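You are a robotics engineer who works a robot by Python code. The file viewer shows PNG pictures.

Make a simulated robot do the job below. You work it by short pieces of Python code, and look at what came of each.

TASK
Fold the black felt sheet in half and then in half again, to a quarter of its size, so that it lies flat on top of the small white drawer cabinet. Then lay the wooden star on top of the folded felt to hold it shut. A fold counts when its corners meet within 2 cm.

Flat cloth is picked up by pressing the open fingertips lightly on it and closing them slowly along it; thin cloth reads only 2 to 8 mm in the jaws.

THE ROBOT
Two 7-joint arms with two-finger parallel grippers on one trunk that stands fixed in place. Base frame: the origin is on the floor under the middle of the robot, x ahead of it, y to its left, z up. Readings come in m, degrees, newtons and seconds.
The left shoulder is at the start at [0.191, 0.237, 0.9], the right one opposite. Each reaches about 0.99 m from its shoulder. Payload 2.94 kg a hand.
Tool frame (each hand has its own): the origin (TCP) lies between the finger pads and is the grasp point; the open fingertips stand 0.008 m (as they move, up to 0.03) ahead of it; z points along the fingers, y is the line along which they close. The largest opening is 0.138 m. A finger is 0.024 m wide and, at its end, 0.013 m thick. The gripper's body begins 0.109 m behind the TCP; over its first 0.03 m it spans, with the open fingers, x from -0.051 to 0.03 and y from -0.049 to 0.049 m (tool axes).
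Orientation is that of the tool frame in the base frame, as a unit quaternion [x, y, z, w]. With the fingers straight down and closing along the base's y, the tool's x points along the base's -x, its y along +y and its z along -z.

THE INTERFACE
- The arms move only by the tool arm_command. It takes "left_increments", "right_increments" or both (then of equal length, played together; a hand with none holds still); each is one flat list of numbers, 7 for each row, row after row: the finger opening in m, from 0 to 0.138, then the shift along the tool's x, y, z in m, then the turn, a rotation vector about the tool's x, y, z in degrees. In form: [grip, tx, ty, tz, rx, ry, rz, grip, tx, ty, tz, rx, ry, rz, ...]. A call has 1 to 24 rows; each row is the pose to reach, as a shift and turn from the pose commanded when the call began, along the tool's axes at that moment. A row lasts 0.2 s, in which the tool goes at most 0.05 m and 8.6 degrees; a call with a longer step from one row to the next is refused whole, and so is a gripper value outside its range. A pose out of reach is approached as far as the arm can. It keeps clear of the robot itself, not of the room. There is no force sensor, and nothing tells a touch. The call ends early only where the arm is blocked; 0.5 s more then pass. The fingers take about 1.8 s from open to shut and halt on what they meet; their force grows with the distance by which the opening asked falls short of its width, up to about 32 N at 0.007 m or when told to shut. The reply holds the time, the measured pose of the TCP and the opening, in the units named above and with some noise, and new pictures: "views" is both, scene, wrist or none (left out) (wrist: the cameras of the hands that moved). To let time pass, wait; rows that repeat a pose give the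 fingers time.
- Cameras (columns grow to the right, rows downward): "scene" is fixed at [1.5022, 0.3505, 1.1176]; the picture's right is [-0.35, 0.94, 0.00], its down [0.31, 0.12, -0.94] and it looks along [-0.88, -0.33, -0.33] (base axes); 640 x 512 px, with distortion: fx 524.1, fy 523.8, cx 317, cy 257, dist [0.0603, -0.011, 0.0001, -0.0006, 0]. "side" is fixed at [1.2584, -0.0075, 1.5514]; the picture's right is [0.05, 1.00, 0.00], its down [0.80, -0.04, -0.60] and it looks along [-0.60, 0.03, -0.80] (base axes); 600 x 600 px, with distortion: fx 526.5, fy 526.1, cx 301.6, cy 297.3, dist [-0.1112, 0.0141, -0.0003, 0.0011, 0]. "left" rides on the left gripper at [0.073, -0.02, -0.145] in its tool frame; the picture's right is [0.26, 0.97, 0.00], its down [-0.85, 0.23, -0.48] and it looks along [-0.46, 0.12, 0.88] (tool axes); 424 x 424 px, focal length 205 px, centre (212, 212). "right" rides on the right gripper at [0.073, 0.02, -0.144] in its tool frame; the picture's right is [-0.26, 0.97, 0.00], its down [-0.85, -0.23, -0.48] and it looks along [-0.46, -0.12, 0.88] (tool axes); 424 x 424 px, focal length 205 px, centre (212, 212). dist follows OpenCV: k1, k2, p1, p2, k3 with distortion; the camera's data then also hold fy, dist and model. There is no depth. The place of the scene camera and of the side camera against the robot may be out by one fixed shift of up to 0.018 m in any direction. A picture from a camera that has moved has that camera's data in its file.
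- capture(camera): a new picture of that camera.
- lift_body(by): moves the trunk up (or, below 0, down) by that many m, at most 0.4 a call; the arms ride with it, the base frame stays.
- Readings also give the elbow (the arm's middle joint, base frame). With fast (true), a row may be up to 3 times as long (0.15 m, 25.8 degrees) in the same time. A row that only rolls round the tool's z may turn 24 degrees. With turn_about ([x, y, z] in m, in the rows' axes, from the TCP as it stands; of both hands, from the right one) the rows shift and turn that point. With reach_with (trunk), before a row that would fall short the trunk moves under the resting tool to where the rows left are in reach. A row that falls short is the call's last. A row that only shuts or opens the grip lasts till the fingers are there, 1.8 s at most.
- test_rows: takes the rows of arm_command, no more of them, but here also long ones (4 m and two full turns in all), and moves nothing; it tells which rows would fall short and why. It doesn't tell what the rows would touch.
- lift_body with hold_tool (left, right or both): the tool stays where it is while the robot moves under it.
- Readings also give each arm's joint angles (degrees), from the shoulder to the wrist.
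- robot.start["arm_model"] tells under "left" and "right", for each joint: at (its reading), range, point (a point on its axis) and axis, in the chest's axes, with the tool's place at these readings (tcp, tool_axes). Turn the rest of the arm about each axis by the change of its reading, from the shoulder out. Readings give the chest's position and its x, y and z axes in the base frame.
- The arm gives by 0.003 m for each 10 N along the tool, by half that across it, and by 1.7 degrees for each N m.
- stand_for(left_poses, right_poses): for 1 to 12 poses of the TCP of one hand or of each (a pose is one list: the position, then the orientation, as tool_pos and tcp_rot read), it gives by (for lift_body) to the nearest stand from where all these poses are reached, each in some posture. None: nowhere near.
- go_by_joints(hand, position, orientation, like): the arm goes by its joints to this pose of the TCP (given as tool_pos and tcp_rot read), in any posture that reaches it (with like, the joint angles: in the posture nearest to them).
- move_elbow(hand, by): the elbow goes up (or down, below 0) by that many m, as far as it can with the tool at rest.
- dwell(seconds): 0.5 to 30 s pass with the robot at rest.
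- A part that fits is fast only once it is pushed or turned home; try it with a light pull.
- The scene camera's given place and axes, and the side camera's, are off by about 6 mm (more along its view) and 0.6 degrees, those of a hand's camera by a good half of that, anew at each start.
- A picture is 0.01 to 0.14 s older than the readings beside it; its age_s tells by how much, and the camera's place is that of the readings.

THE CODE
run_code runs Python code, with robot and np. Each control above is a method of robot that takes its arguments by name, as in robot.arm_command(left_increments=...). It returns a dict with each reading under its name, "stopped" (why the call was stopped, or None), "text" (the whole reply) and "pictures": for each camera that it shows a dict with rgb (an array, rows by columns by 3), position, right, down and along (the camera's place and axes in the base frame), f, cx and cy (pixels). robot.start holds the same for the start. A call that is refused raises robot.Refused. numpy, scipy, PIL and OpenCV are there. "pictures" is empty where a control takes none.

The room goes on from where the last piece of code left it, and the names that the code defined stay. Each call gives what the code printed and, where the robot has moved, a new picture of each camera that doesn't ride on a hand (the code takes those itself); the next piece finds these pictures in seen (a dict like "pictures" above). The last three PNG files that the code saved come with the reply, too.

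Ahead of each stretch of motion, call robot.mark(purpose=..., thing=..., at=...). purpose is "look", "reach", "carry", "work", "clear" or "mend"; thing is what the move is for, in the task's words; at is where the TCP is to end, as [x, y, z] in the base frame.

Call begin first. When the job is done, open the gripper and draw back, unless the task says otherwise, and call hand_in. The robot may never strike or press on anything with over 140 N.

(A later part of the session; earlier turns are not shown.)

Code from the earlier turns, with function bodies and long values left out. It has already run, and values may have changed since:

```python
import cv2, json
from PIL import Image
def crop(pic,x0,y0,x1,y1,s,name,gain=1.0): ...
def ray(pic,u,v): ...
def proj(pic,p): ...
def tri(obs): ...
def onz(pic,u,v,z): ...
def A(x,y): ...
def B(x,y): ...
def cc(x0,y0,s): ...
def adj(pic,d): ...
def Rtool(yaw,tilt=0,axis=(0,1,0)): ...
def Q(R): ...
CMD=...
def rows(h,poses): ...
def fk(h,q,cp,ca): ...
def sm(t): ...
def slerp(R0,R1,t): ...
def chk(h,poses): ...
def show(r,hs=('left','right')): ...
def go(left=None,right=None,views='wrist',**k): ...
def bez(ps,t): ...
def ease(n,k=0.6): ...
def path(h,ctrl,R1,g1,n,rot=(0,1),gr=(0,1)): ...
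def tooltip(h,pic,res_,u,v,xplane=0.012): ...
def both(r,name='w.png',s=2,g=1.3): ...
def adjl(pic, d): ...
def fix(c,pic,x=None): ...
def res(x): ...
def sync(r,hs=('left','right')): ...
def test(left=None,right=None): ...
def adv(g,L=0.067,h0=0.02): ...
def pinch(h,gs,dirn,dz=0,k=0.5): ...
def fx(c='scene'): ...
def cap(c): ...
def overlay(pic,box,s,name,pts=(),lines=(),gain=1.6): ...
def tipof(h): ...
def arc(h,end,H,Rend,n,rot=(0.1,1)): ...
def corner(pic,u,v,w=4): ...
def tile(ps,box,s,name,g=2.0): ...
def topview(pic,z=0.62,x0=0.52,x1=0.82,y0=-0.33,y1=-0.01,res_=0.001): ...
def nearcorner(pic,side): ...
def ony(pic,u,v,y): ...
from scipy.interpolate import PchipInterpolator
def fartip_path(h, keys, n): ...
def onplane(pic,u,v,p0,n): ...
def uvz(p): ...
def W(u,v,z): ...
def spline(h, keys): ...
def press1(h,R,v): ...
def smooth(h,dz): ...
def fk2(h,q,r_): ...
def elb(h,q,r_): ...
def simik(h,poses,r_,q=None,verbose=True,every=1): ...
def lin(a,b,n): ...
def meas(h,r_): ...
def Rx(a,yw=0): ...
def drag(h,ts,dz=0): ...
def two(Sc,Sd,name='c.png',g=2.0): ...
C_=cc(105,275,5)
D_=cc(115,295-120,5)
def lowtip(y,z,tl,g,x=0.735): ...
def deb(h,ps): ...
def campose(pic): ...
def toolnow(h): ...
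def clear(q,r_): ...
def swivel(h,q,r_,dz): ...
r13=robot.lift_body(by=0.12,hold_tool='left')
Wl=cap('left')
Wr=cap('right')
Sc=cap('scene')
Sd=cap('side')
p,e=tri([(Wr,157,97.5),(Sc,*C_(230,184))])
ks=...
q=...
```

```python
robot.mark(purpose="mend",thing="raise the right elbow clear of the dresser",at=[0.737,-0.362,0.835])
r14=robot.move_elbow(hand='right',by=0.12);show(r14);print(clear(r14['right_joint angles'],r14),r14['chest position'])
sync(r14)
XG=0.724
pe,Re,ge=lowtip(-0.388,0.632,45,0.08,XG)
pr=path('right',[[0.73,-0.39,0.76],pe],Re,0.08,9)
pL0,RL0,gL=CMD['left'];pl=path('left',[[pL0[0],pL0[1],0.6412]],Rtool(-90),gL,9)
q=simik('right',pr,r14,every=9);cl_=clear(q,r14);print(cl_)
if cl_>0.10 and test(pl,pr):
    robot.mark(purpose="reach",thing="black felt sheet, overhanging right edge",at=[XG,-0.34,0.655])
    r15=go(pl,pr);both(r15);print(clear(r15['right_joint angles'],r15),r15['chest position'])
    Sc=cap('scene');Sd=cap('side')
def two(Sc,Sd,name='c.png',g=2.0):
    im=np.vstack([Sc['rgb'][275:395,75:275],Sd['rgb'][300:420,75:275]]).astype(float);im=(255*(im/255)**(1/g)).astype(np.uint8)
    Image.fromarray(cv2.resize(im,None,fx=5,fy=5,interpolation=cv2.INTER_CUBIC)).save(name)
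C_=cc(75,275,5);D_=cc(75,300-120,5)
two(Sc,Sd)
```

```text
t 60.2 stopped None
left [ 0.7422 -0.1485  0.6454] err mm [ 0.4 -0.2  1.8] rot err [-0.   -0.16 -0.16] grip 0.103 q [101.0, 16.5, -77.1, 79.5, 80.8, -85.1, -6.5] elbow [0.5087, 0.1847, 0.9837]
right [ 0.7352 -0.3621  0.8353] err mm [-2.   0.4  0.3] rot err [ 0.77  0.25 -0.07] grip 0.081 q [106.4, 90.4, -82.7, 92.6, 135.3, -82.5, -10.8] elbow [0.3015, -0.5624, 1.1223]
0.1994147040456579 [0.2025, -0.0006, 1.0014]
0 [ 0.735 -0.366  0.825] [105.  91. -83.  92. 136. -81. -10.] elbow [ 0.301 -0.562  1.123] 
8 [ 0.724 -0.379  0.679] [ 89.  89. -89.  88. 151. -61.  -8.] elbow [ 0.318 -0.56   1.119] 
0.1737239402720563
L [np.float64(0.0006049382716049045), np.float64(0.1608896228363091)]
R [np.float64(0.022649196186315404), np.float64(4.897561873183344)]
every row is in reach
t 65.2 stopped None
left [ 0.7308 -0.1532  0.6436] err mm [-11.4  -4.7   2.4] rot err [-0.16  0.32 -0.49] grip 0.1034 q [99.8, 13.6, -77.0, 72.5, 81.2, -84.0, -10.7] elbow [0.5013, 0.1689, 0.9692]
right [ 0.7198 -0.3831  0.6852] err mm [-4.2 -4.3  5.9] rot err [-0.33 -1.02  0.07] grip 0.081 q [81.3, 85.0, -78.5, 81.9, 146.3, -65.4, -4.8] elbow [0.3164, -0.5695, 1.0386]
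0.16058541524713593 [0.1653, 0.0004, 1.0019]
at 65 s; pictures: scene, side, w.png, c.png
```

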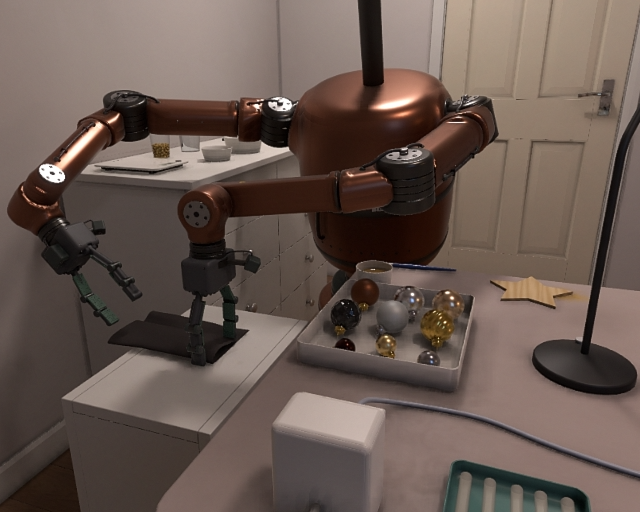

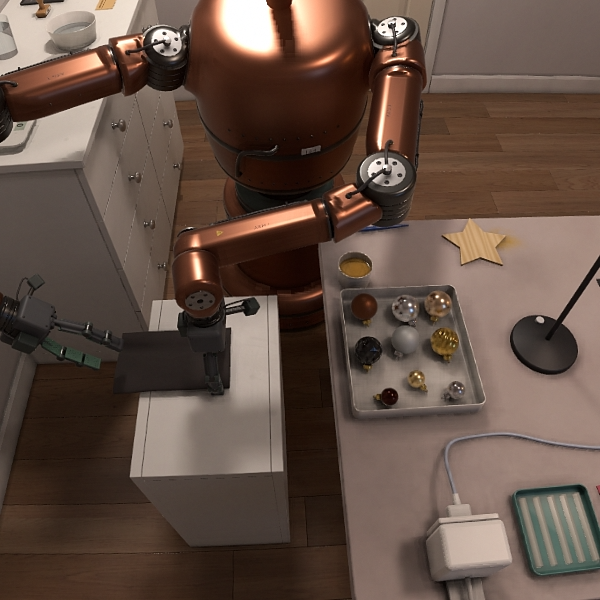

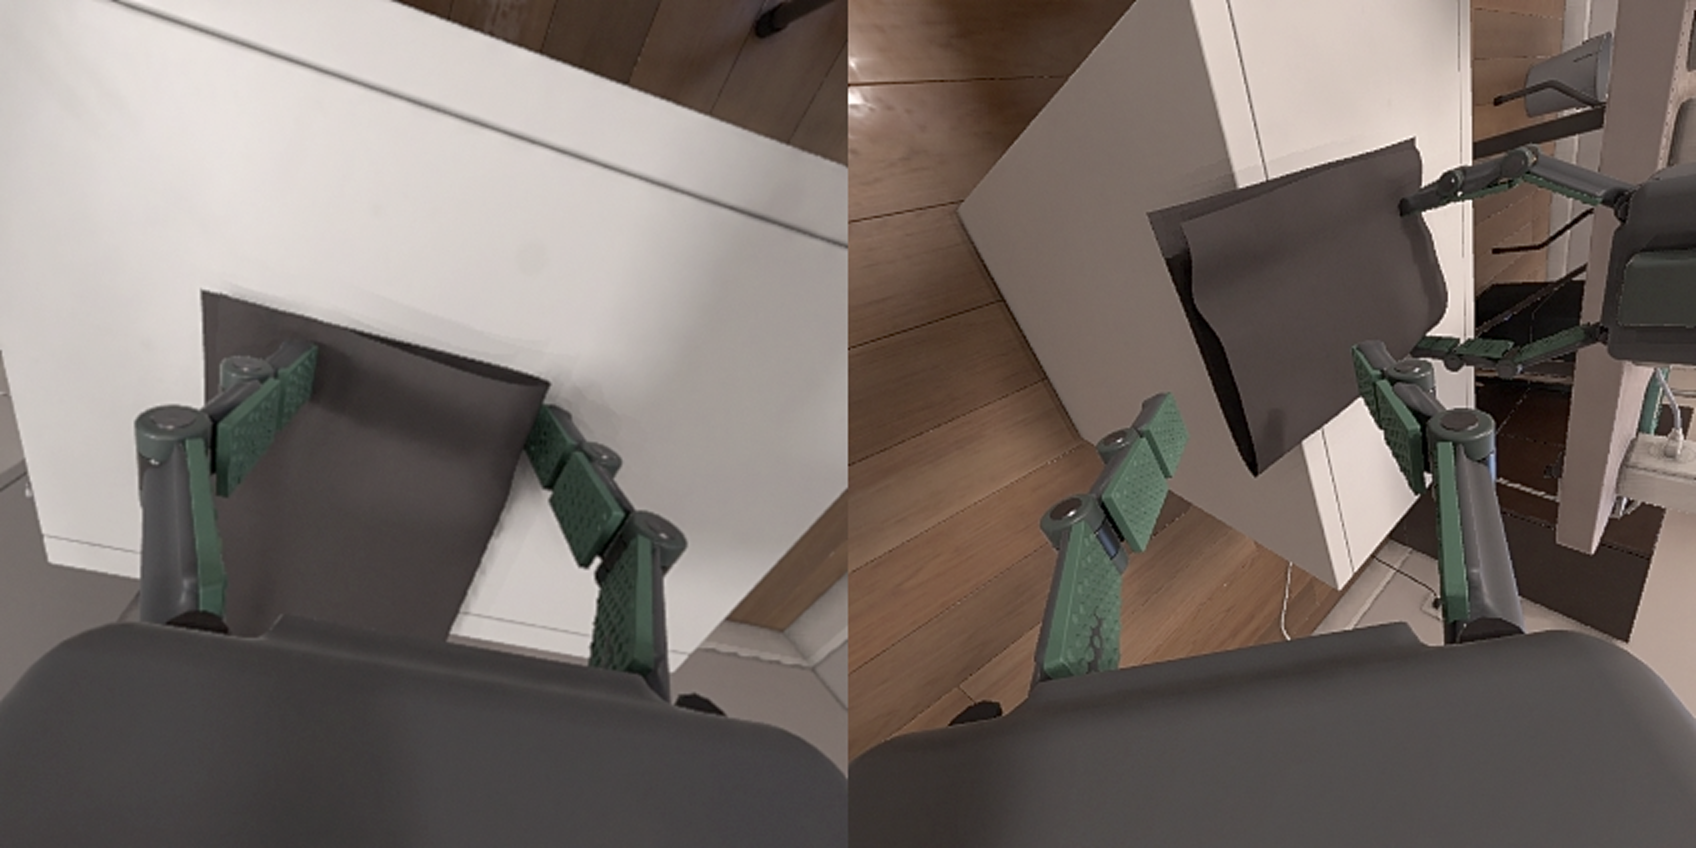

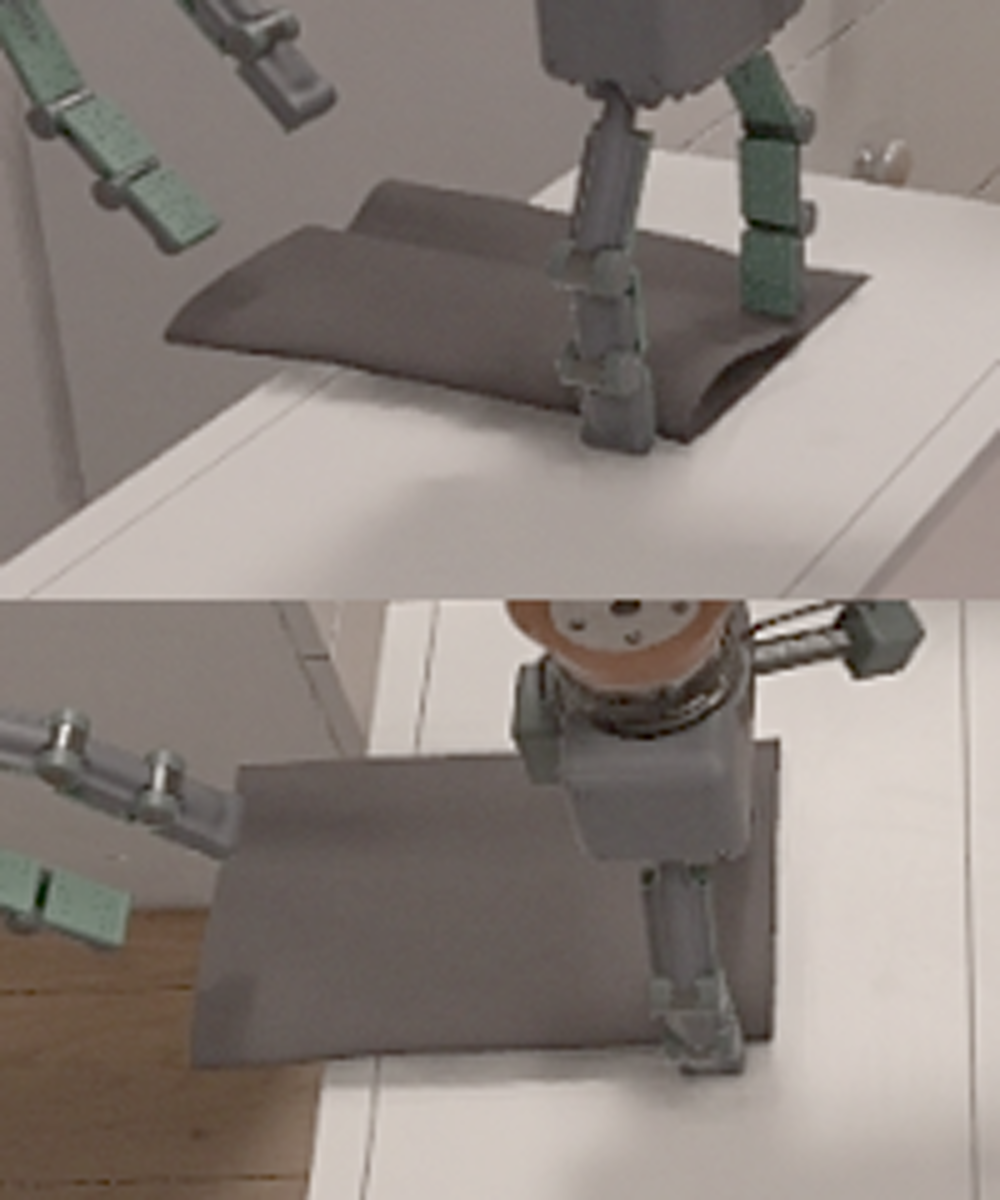

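```python
pL,RLn,Wl=toolnow('left');pR,RRn,Wr=toolnow('right');print(pL,pR)
print('NL',onz(Wl,100.5,144.5,.62),'crease L',onz(Wl,275.5,191,.622))
p,e=tri([(Wr,204,238),(Sc,*C_(163,335)),(Sd,*D_(191,1067))]);print('crease R',p,e)
print('NR',[onz(Wr,149.3,106.2,z) for z in(.61,.615,.62)])
p,e=tri([(Wr,167,111),(Sc,*C_(385,180)),(Sd,*D_(238,766))]);print('top R',p,e)
print('cab edge',onz(Wr,194,95,.6185),onz(Wr,246,295,.6185))
print(r15['text'])
crop(Wr,130,55,330,255,5,'a.png',2.0)
```

```text
[ 0.7314 -0.1538  0.6407] [ 0.7209 -0.3818  0.6871]
NL [ 0.6359 -0.1318  0.62  ] crease L [ 0.7831 -0.1319  0.622 ]
crease R [ 0.7848 -0.359   0.6305] [np.float64(0.001204896978058864), np.float64(0.0012396634755642893), np.float64(0.0012231874139483328)]
NR [array([ 0.6379, -0.3563,  0.61  ]), array([ 0.6381, -0.3592,  0.615 ]), array([ 0.6383, -0.362 ,  0.62  ])]
top R [ 0.6468 -0.3584  0.6364] [np.float64(0.0018408051557970298), np.float64(0.0020631266278771216), np.float64(0.0006209451488105071)]
cab edge [ 0.6384 -0.307   0.6185] [ 0.9537 -0.3044  0.6185]
clock: 65.2
left_tool_pos: [0.7308, -0.1532, 0.6436]
left_tcp_rot: [0.71, 0.704, -0.003, -0.001]
left_grip_width: 0.1034
left_joint angles: [99.8, 13.6, -77.0, 72.5, 81.2, -84.0, -10.7]
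left_elbow: [0.5013, 0.1689, 0.9692]
right_tool_pos: [0.7198, -0.3831, 0.6852]
right_tcp_rot: [-0.004, 0.925, 0.38, 0.008]
right_grip_width: 0.081
right_joint angles: [81.3, 85.0, -78.5, 81.9, 146.3, -65.4, -4.8]
right_elbow: [0.3164, -0.5695, 1.0386]
left joints allow a turn about the tool's z of: [140.0, -200.0]
right joints allow a turn about the tool's z of: [180.0, -170.0]
trunk travel left (down, up): [-0.165, 0.569]
chest position: [0.1653, 0.0004, 1.0019]
chest axes: [[0.9461, 0.0003, -0.3237], [0.0, 1.0, 0.0009], [0.3237, -0.0008, 0.9461]]
at 65 s; pictures: a.png
```

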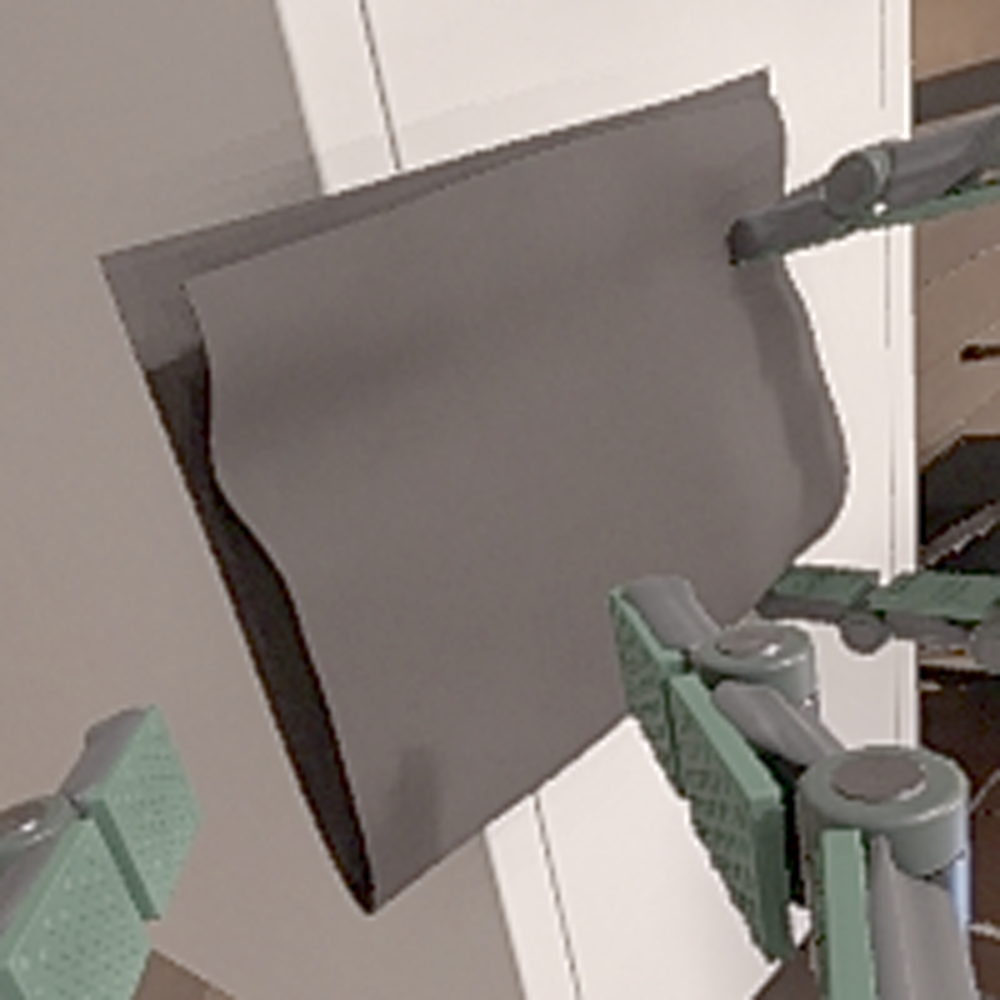

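```python
CMD['left'][:2]=[pL,RLn];CMD['right'][:2]=[(pR+np.array(r15['right_tool_pos']))/2,RRn]
XG=0.717
def lowpath(keys,x0=None):
    p,R,g=CMD['right'];t0=p+R[:,2]*adv(max(g,.003))-R[:,1]*g/2
    tl0=np.degrees(np.arctan2(R[1,2],-R[2,2]))
    K=np.array([(0,*t0,tl0,g)]+list(keys),float);f=PchipInterpolator(K[:,0],K[:,1:]);o=[];gp=g
    for i in range(1,int(K[-1,0])+1):
        x,y,z,tl,g=f(i)
        if abs(g-gp)<.0031 and i<K[-1,0]: g=gp
        gp=g;o.append(lowtip(y,z,tl,float(g),x))
    return o
pr=lowpath([(3,XG,-0.380,0.613,45,0.10),(6,XG,-0.352,0.589,45,0.10),(8,XG,-0.338,0.588,45,0.10),(12,XG,-0.337,0.620,45,0.06),(15,XG,-0.328,0.635,45,0.02),(17,XG,-0.324,0.638,45,0.007),(18,XG,-0.323,0.639,45,0.001)])
pr.append(pr[-1])
q=simik('right',pr[:8],r15,every=8);print(clear(q,r15),[round(p[2],3) for p in pr])
if clear(q,r15)>0.10 and test(None,pr):
    r16=go(None,pr);show(r16,['left']);both(r16);print(clear(r16['right_joint angles'],r16),r16['chest position'])
```

```text
0 [ 0.719 -0.376  0.68 ] [ 81.  84. -79.  82. 146. -65.  -4.] elbow [ 0.32  -0.568  1.036] 
7 [ 0.717 -0.32   0.639] [ 80.  80. -81.  87. 144. -56.  -1.] elbow [ 0.337 -0.563  1.023] 
0.1487063009513301 [0.09, 0.097, 0.097, 0.097, 0.097, 0.097, 0.097, 0.097, 0.097, 0.086, 0.073, 0.06, 0.046, 0.032, 0.02, 0.013, 0.007, 0.001, 0.001]
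R [np.float64(0.014150942557219593), np.float64(1.0755536174119462)]
every row is in reach
t 71.3 stopped None
right [ 0.7227 -0.3409  0.6534] err mm [ 5.7  0.9 -5.1] rot err [-0.08  0.56 -0.14] grip 0.0027 q [79.3, 73.5, -76.3, 72.2, 142.9, -66.8, -1.4] elbow [0.3739, -0.5356, 0.9924]
t 71.3 stopped None
left [ 0.7321 -0.1554  0.6436] err mm [ 0.7 -1.6  2.9] rot err [-0.35 -0.06 -0.83] grip 0.1034 q [100.4, 7.8, -77.0, 56.3, 84.2, -82.7, -22.2] elbow [0.4932, 0.1302, 0.9533]
0.1301517372574144 [0.12, -0.0003, 0.9939]
at 71 s; pictures: scene, side, w.png
```

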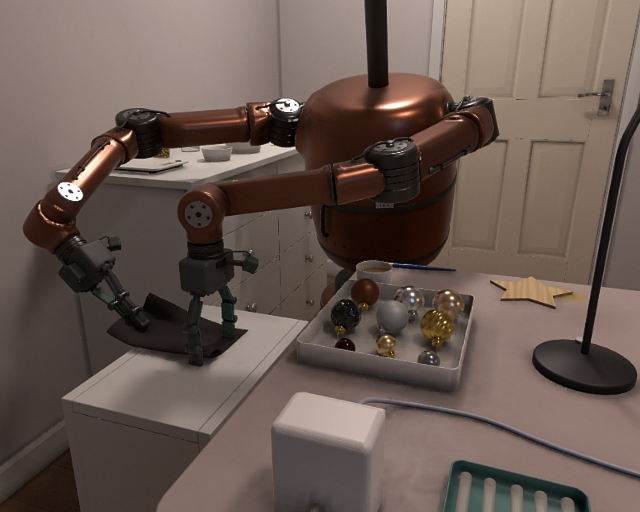

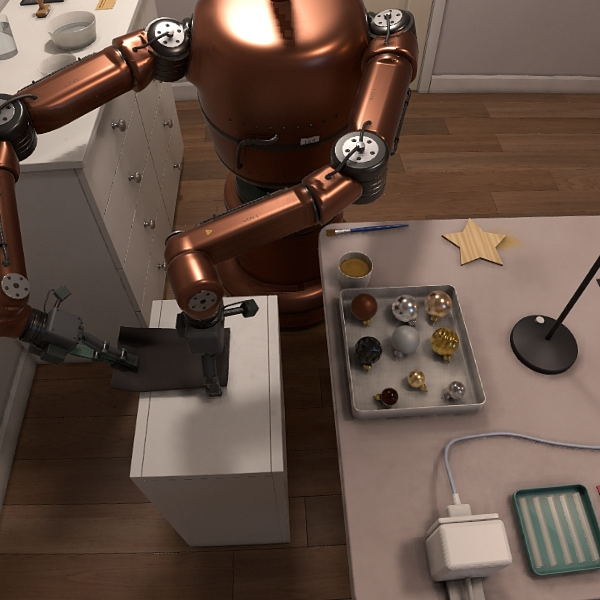

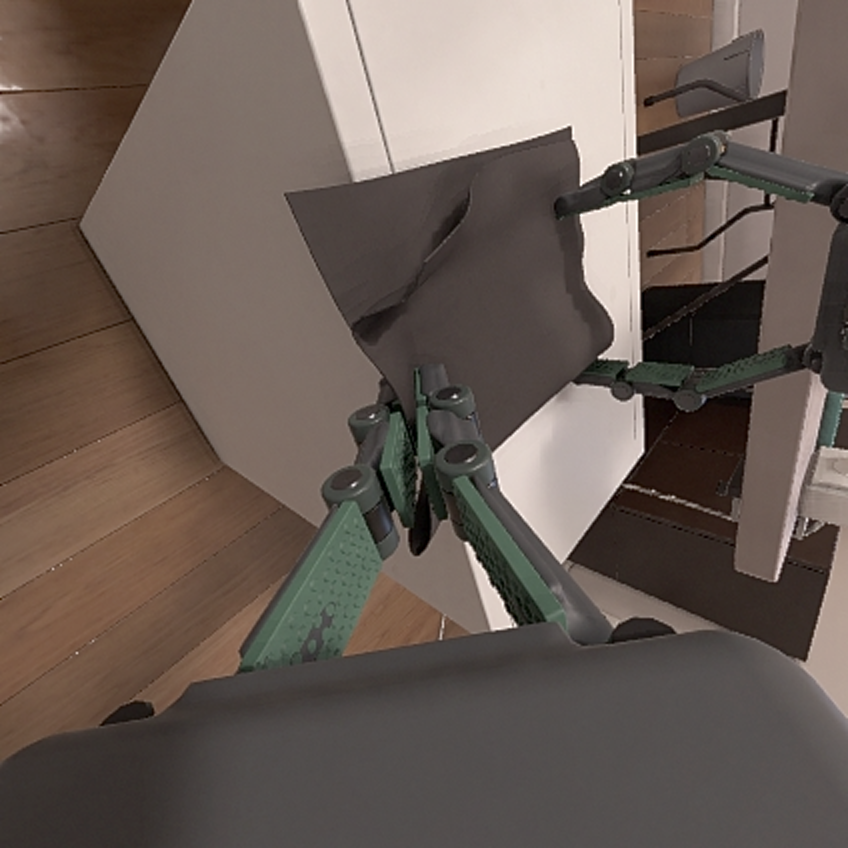

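```python
pL,RLn,Wl=toolnow('left');pR,RRn,Wr=toolnow('right');print(pL,pR)
Sc=cap('scene');Sd=cap('side');two(Sc,Sd,g=2.2)
crop(Wr,130,50,330,290,4,'a.png',2.3)
crop(Wl,80,120,300,340,4,'b.png',2.3)
```

```text
[ 0.7336 -0.1562  0.6419] [ 0.7245 -0.3413  0.6548]
at 71 s; pictures: c.png, a.png, b.png
```

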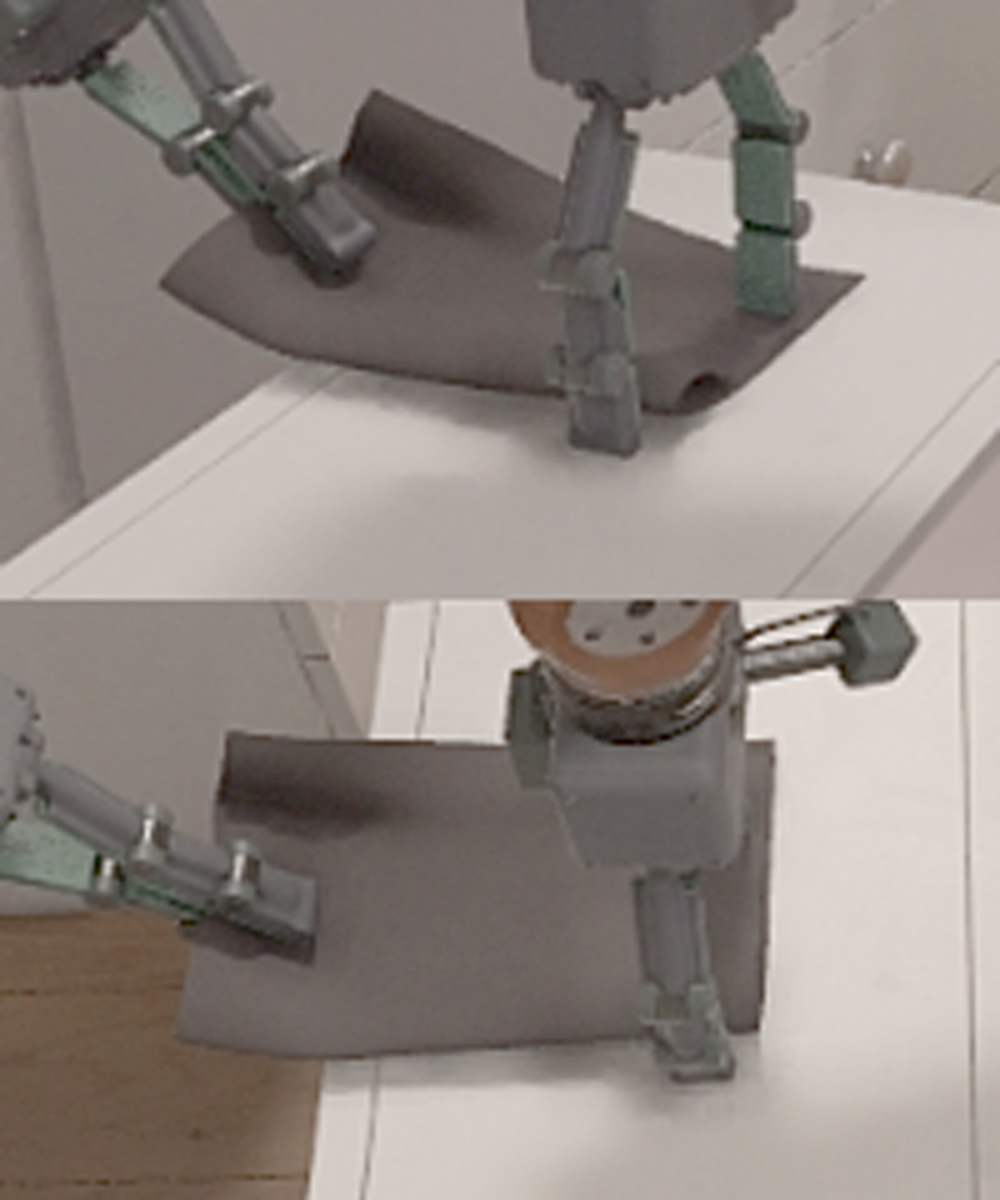

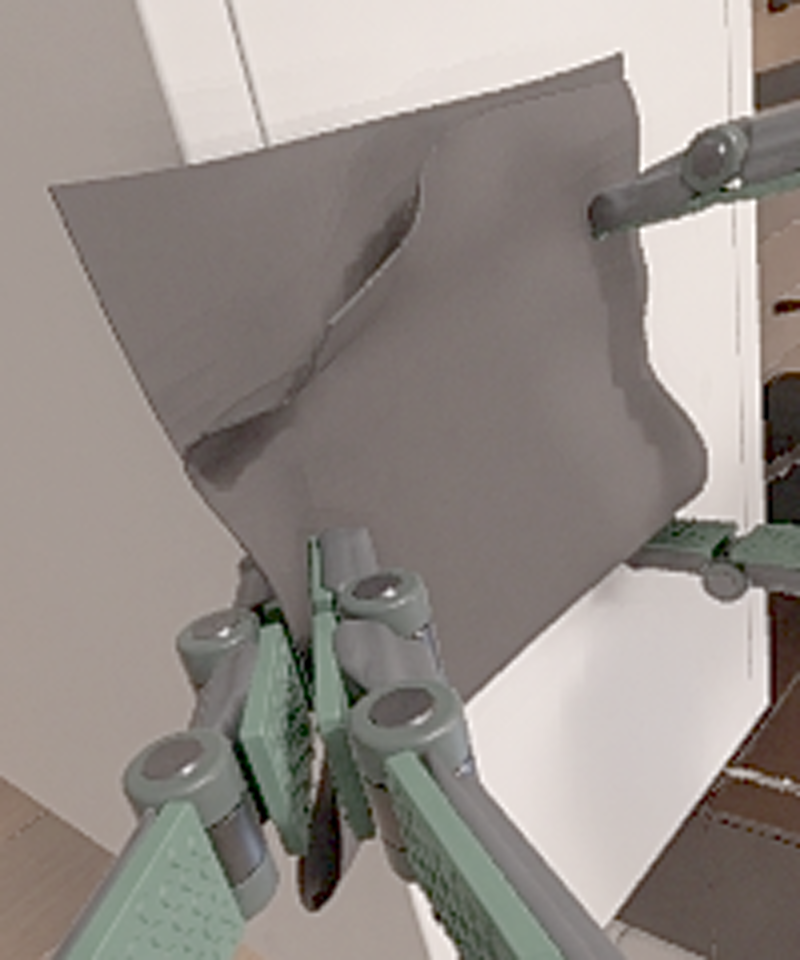

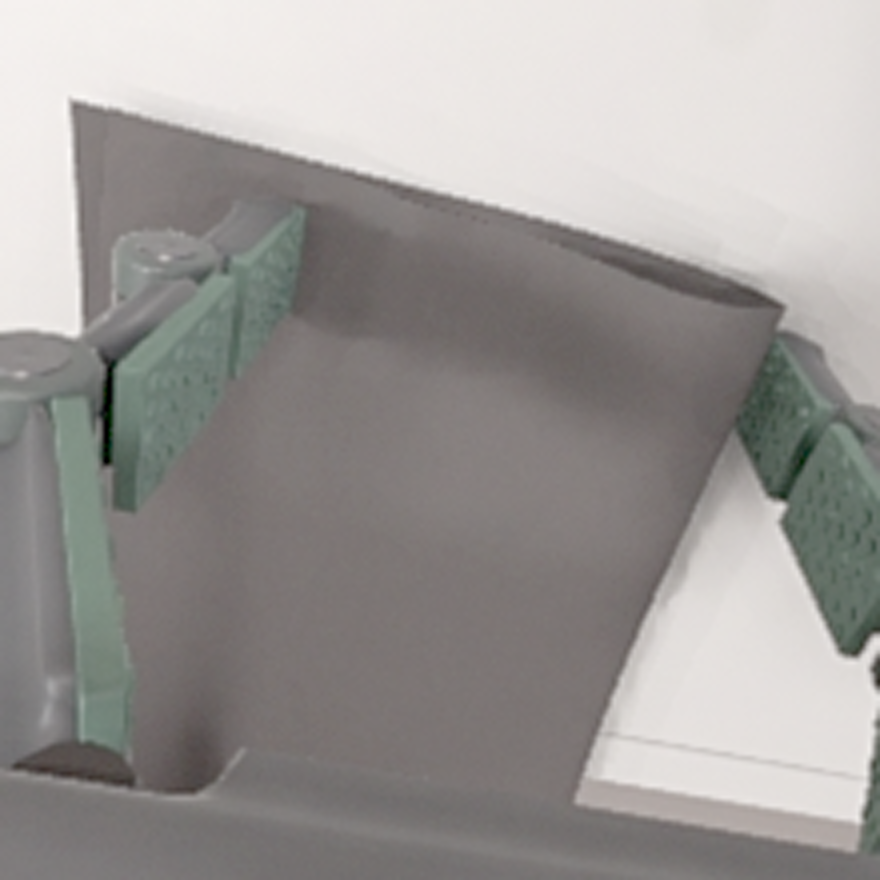

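```python
p,e=tri([(Wr,*cc(130,50,4)(330,325)),(Sc,*C_(375,90)),(Sd,*D_(228,732))]);print('flap tip',p,e)
print('NL',onz(Wl,*cc(80,120,4)(71,100),.62))
CMD['right'][:2]=[(pR+np.array(r16['right_tool_pos']))/2,RRn]
XG=0.7235
pr=lowpath([(4,XG,-0.303,0.668,38,0.001),(8,XG,-0.272,0.692,27,0.001),(11,XG,-0.250,0.698,19,0.001)])
q=simik('right',pr,r16,every=11);print(clear(q,r16))
if test(None,pr):
    robot.mark(purpose="work",thing="black felt sheet: second fold",at=[XG,-0.165,0.685])
    r17=go(None,pr);show(r17,['left']);print(clear(r17['right_joint angles'],r17),r17['chest position'])
    Wl=cap('left');Wr=cap('right');Sc=cap('scene');Sd=cap('side');two(Sc,Sd,g=2.2);both({'pictures':{'left':Wl,'right':Wr}},g=1.8)
```

```text
flap tip [ 0.6644 -0.346   0.6869] [np.float64(0.0007367613833141354), np.float64(0.0007492809741074248), np.float64(0.001008316455950585)]
NL [ 0.6356 -0.1338  0.62  ]
0 [ 0.724 -0.337  0.664] [ 81.  75. -77.  75. 141. -65.   1.] elbow [ 0.371 -0.538  1.001] 
10 [ 0.724 -0.258  0.724] [101.  74. -90.  98. 114. -62.  40.] elbow [ 0.395 -0.511  1.069] 
0.18804312693211037
R [np.float64(0.01182775784935318), np.float64(2.944749491560553)]
every row is in reach
t 74.3 stopped None
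right [ 0.7225 -0.2576  0.7228] err mm [-1.   0.7 -1. ] rot err [-0.36 -0.62 -0.45] grip 0.0024 q [102.5, 72.1, -92.0, 96.5, 114.2, -61.2, 39.1] elbow [0.4025, -0.4997, 1.0772]
t 74.3 stopped None
left [ 0.7388 -0.1486  0.6435] err mm [7.4 5.2 2.8] rot err [-0.03  0.11  0.22] grip 0.1037 q [100.4, 5.5, -76.5, 49.3, 84.7, -82.8, -26.0] elbow [0.4904, 0.1188, 0.9535]
0.19076861589491045 [0.1078, -0.0005, 0.9939]
at 74 s; pictures: scene, side, c.png, w.png
```

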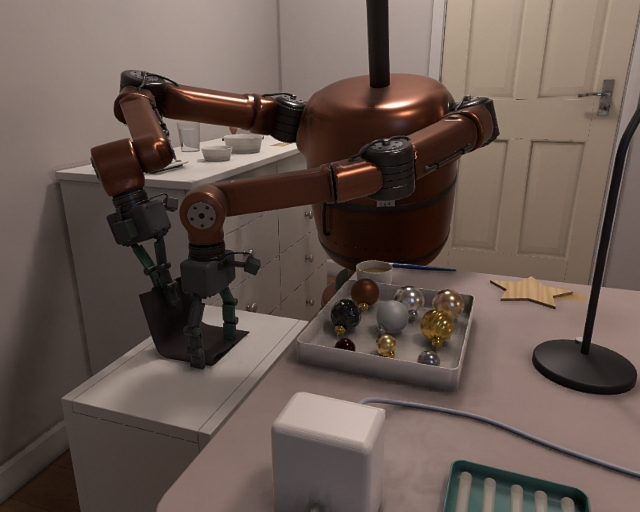

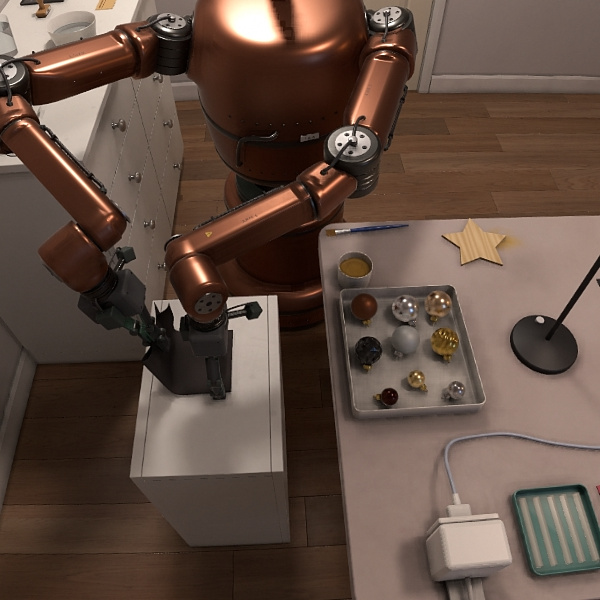

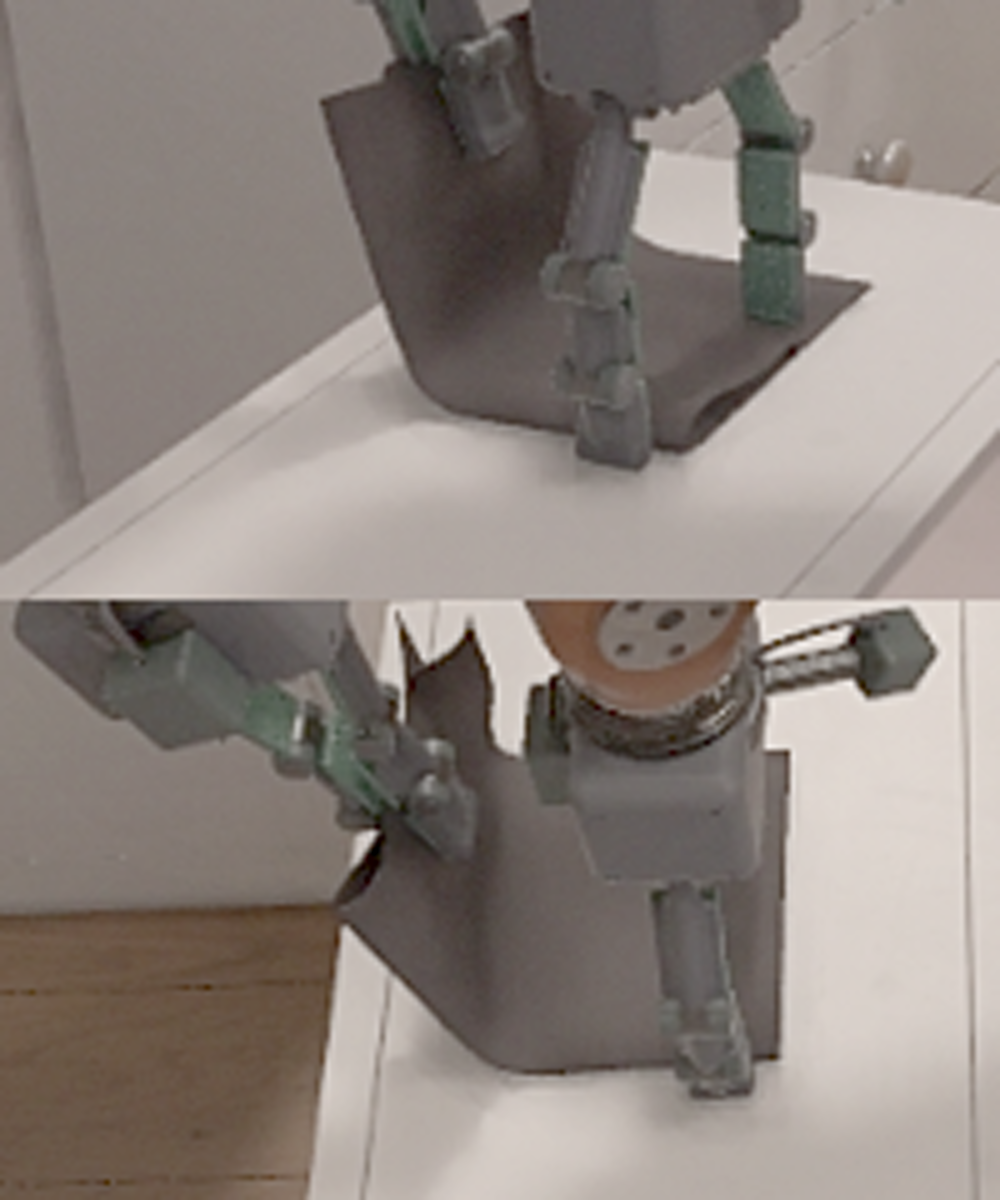

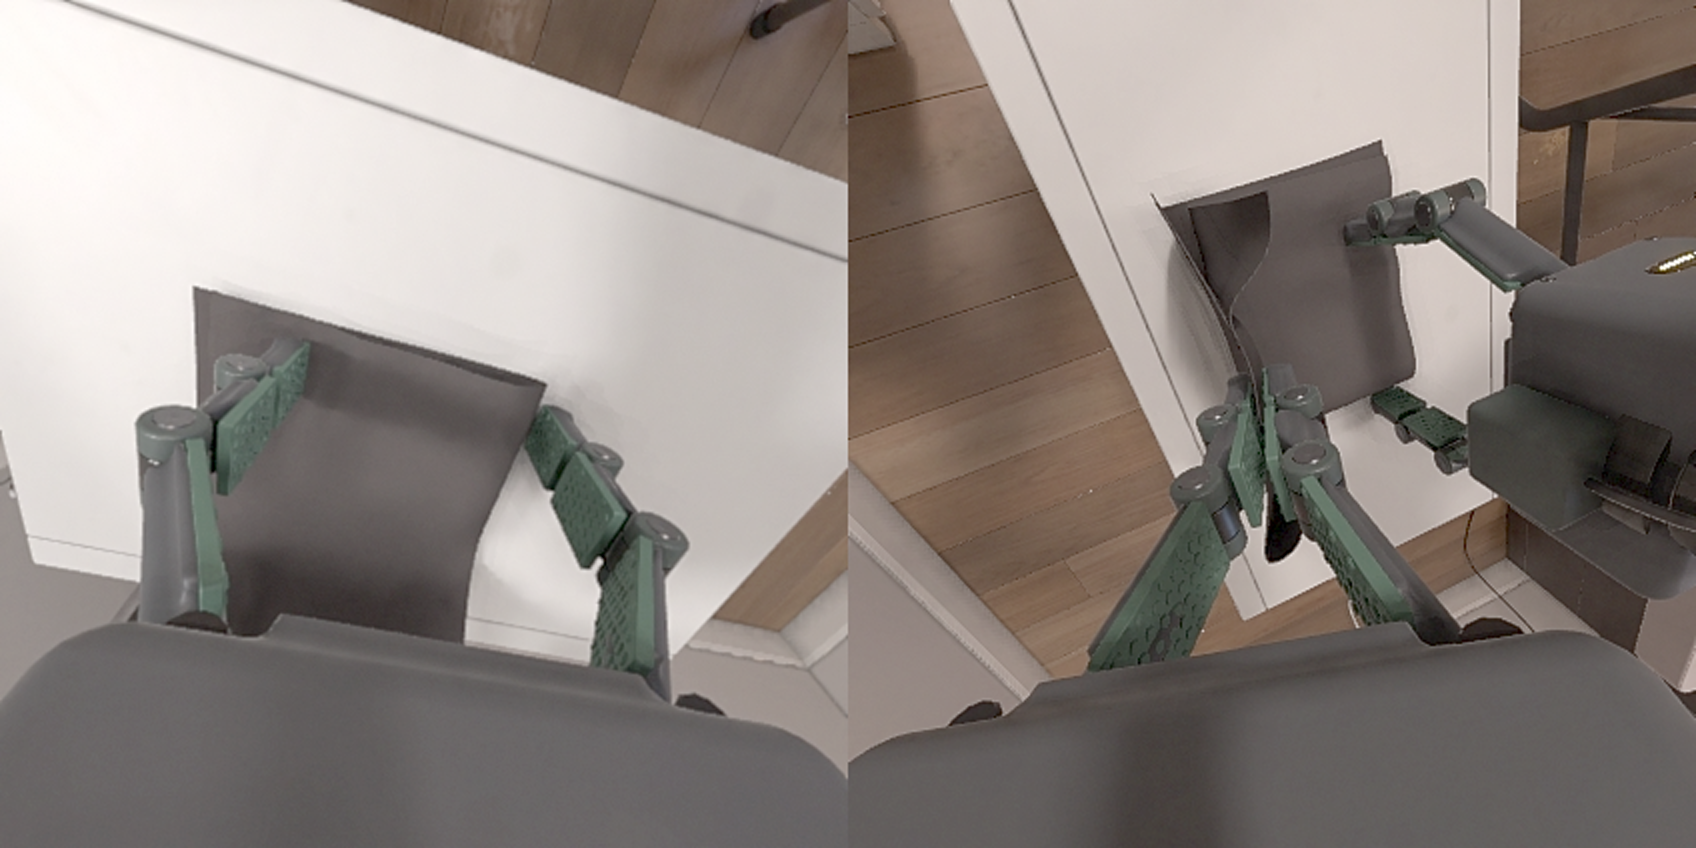

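```python
nl=onz(Wl,*corner(Wl,96.5,142.5,3),.62);cl2=onz(Wl,273,191.5,.624);print(nl,cl2)
sync(r17,['left'])
yl=nl[1];XG=nl[0]+0.086
pr=lowpath([(2,XG,-0.246,0.699,18,0.001),(7,XG,yl-0.090,0.698,4,0.001),(12,XG,yl-0.056,0.682,-14,0.001),(16,XG,yl-0.042,0.667,-27,0.001)])
p0,R0,g0=CMD['left']
pl=path('left',[p0+[0,0,0.13],[0.68,-0.08,0.88],[0.60,0.10,0.88]],Rtool(-48),g0,16,rot=(0.2,1))
for a_,b_ in zip(pl[::2],pr[::2]): print(np.round(a_[0],3),np.round(b_[0],3),np.round(b_[0]-0.257*b_[1][:,2],3))
q=simik('right',pr,r17,every=16);simik('left',pl,r17,every=16)
if test(pl,pr):
    r18=go(pl,pr);print(clear(r18['right_joint angles'],r18),r18['chest position'])
    Wl=cap('left');Wr=cap('right');Sc=cap('scene');Sd=cap('side');two(Sc,Sd,g=2.2);both({'pictures':{'left':Wl,'right':Wr}},g=1.8)
```

```text
[ 0.6399 -0.1286  0.62  ] [ 0.7899 -0.1294  0.624 ]
[ 0.739 -0.148  0.656] [ 0.725 -0.257  0.724] [ 0.725 -0.339  0.968]
[ 0.736 -0.145  0.693] [ 0.726 -0.25   0.725] [ 0.726 -0.323  0.971]
[ 0.727 -0.133  0.74 ] [ 0.726 -0.236  0.725] [ 0.726 -0.284  0.978]
[ 0.711 -0.109  0.788] [ 0.726 -0.22   0.725] [ 0.726 -0.238  0.981]
[ 0.687 -0.071  0.83 ] [ 0.726 -0.203  0.721] [ 0.726 -0.189  0.977]
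[ 0.658 -0.02   0.859] [ 0.726 -0.185  0.712] [ 0.726 -0.138  0.965]
[0.63  0.035 0.875] [ 0.726 -0.172  0.704] [ 0.726 -0.095  0.949]
[0.608 0.083 0.88 ] [ 0.726 -0.162  0.696] [ 0.726 -0.058  0.931]
0 [ 0.725 -0.257  0.724] [103.  71. -92.  95. 115. -63.  38.] elbow [ 0.407 -0.496  1.076] 
15 [ 0.726 -0.158  0.691] [ 114.   37. -108.   87.   96.  -86.   70.] elbow [ 0.507 -0.296  1.082] 
0 [ 0.739 -0.148  0.656] [101.   6. -76.  50.  85. -84. -26.] elbow [0.492 0.122 0.96 ] 
15 [0.6  0.1  0.88] [104.  58. -60. 118. 105. -99.  37.] elbow [0.462 0.419 1.075] 
L [np.float64(0.03281256808639588), np.float64(4.2750846378329115)]
R [np.float64(0.010101427379353895), np.float64(3.7536945493793863)]
right hand would fall short: row 9, 10, 11 (row 9: the arm would meet the other arm; short by 0.006 m and 2.0 degrees; the last pose is in reach with the trunk moved by 0.15 m; with reach_with the robot looks for a place from which the rows are in reach)
at 74 s; pictures: scene, side
```

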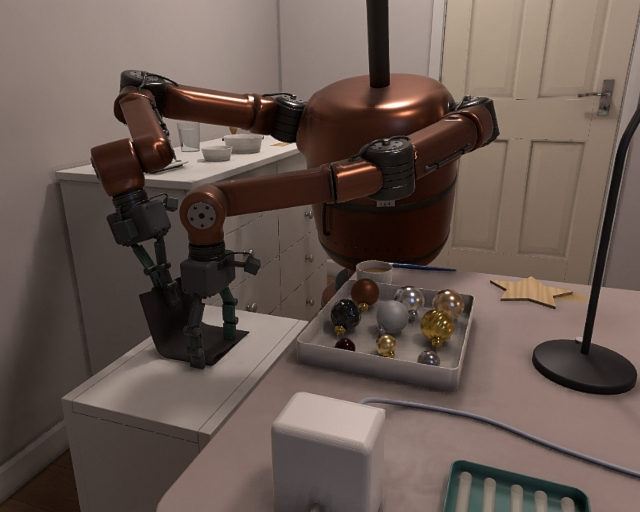

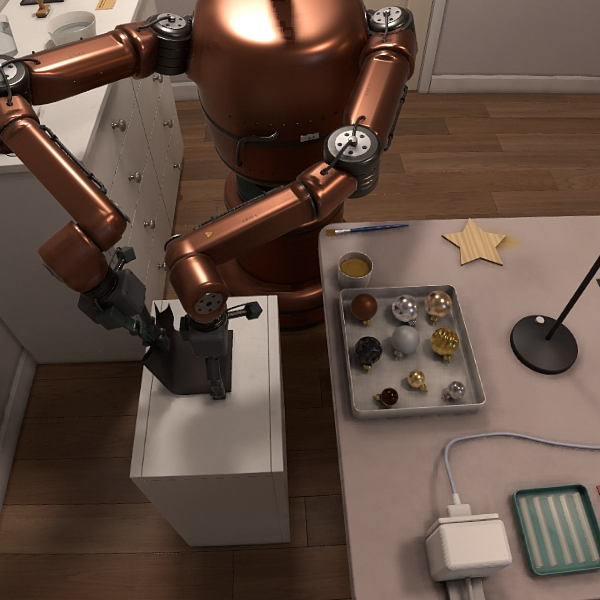

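```python
pr=lowpath([(4,XG,-0.246,0.699,18,0.001),(9,XG,yl-0.090,0.698,4,0.001),(14,XG,yl-0.056,0.682,-14,0.001),(18,XG,yl-0.042,0.667,-27,0.001)])
Rw=Rtool(-45)
pl=spline('left',[(2,np.array([0.739,-0.145,0.66]),R0,g0),(5,np.array([0.715,-0.085,0.765]),slerp(R0,Rw,.2),g0),(9,np.array([0.645,0.04,0.85]),slerp(R0,Rw,.55),g0),(14,np.array([0.595,0.13,0.862]),slerp(R0,Rw,.9),g0),(18,np.array([0.585,0.15,0.862]),Rw,g0)])
print(np.array([p[0] for p in pl]))
if test(pl,pr):
    r18=go(pl,pr);print(clear(r18['right_joint angles'],r18),r18['chest position'])
    Wl=cap('left');Wr=cap('right');Sc=cap('scene');Sd=cap('side');two(Sc,Sd,g=2.2);both({'pictures':{'left':Wl,'right':Wr}},g=1.8)
```

```text
[[ 0.7391 -0.1476  0.66  ]
 [ 0.7392 -0.1449  0.6821]
 [ 0.7353 -0.1333  0.7143]
 [ 0.7261 -0.1105  0.7534]
 [ 0.7151 -0.0849  0.7871]
 [ 0.7005 -0.0561  0.8146]
 [ 0.6811 -0.0219  0.8408]
 [ 0.6612  0.0121  0.8614]
 [ 0.6451  0.0401  0.8721]
 [ 0.6322  0.0629  0.8762]
 [ 0.6201  0.0847  0.8796]
 [ 0.6093  0.1039  0.882 ]
 [ 0.6007  0.1194  0.8836]
 [ 0.595   0.13    0.8841]
 [ 0.5912  0.1374  0.8841]
 [ 0.588   0.1438  0.8841]
 [ 0.5858  0.1483  0.8841]
 [ 0.585   0.15    0.8841]]
L [np.float64(0.04725084463454849), np.float64(3.958962413500875)]
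R [np.float64(0.010101427379353895), np.float64(3.7536945493793863)]
every row is in reach
t 80.2 stopped None
left [0.5927 0.1493 0.8705] err mm [  7.7  -0.7 -13.6] rot err [ 0.06 -0.15  0.33] grip 0.1027 q [103.4, 66.7, -62.0, 123.0, 106.6, -96.3, 36.8] elbow [0.4241, 0.4718, 1.085]
right [ 0.7351 -0.1545  0.68  ] err mm [  9.2   3.3 -10.9] rot err [-0.43  1.25 -0.18] grip 0.0024 q [113.4, 35.1, -108.2, 84.9, 96.3, -85.8, 69.5] elbow [0.5075, -0.2804, 1.0728]
0.2458468070925662 [0.1162, 0.0011, 0.9938]
at 81 s; pictures: scene, side, c.png, w.png
```

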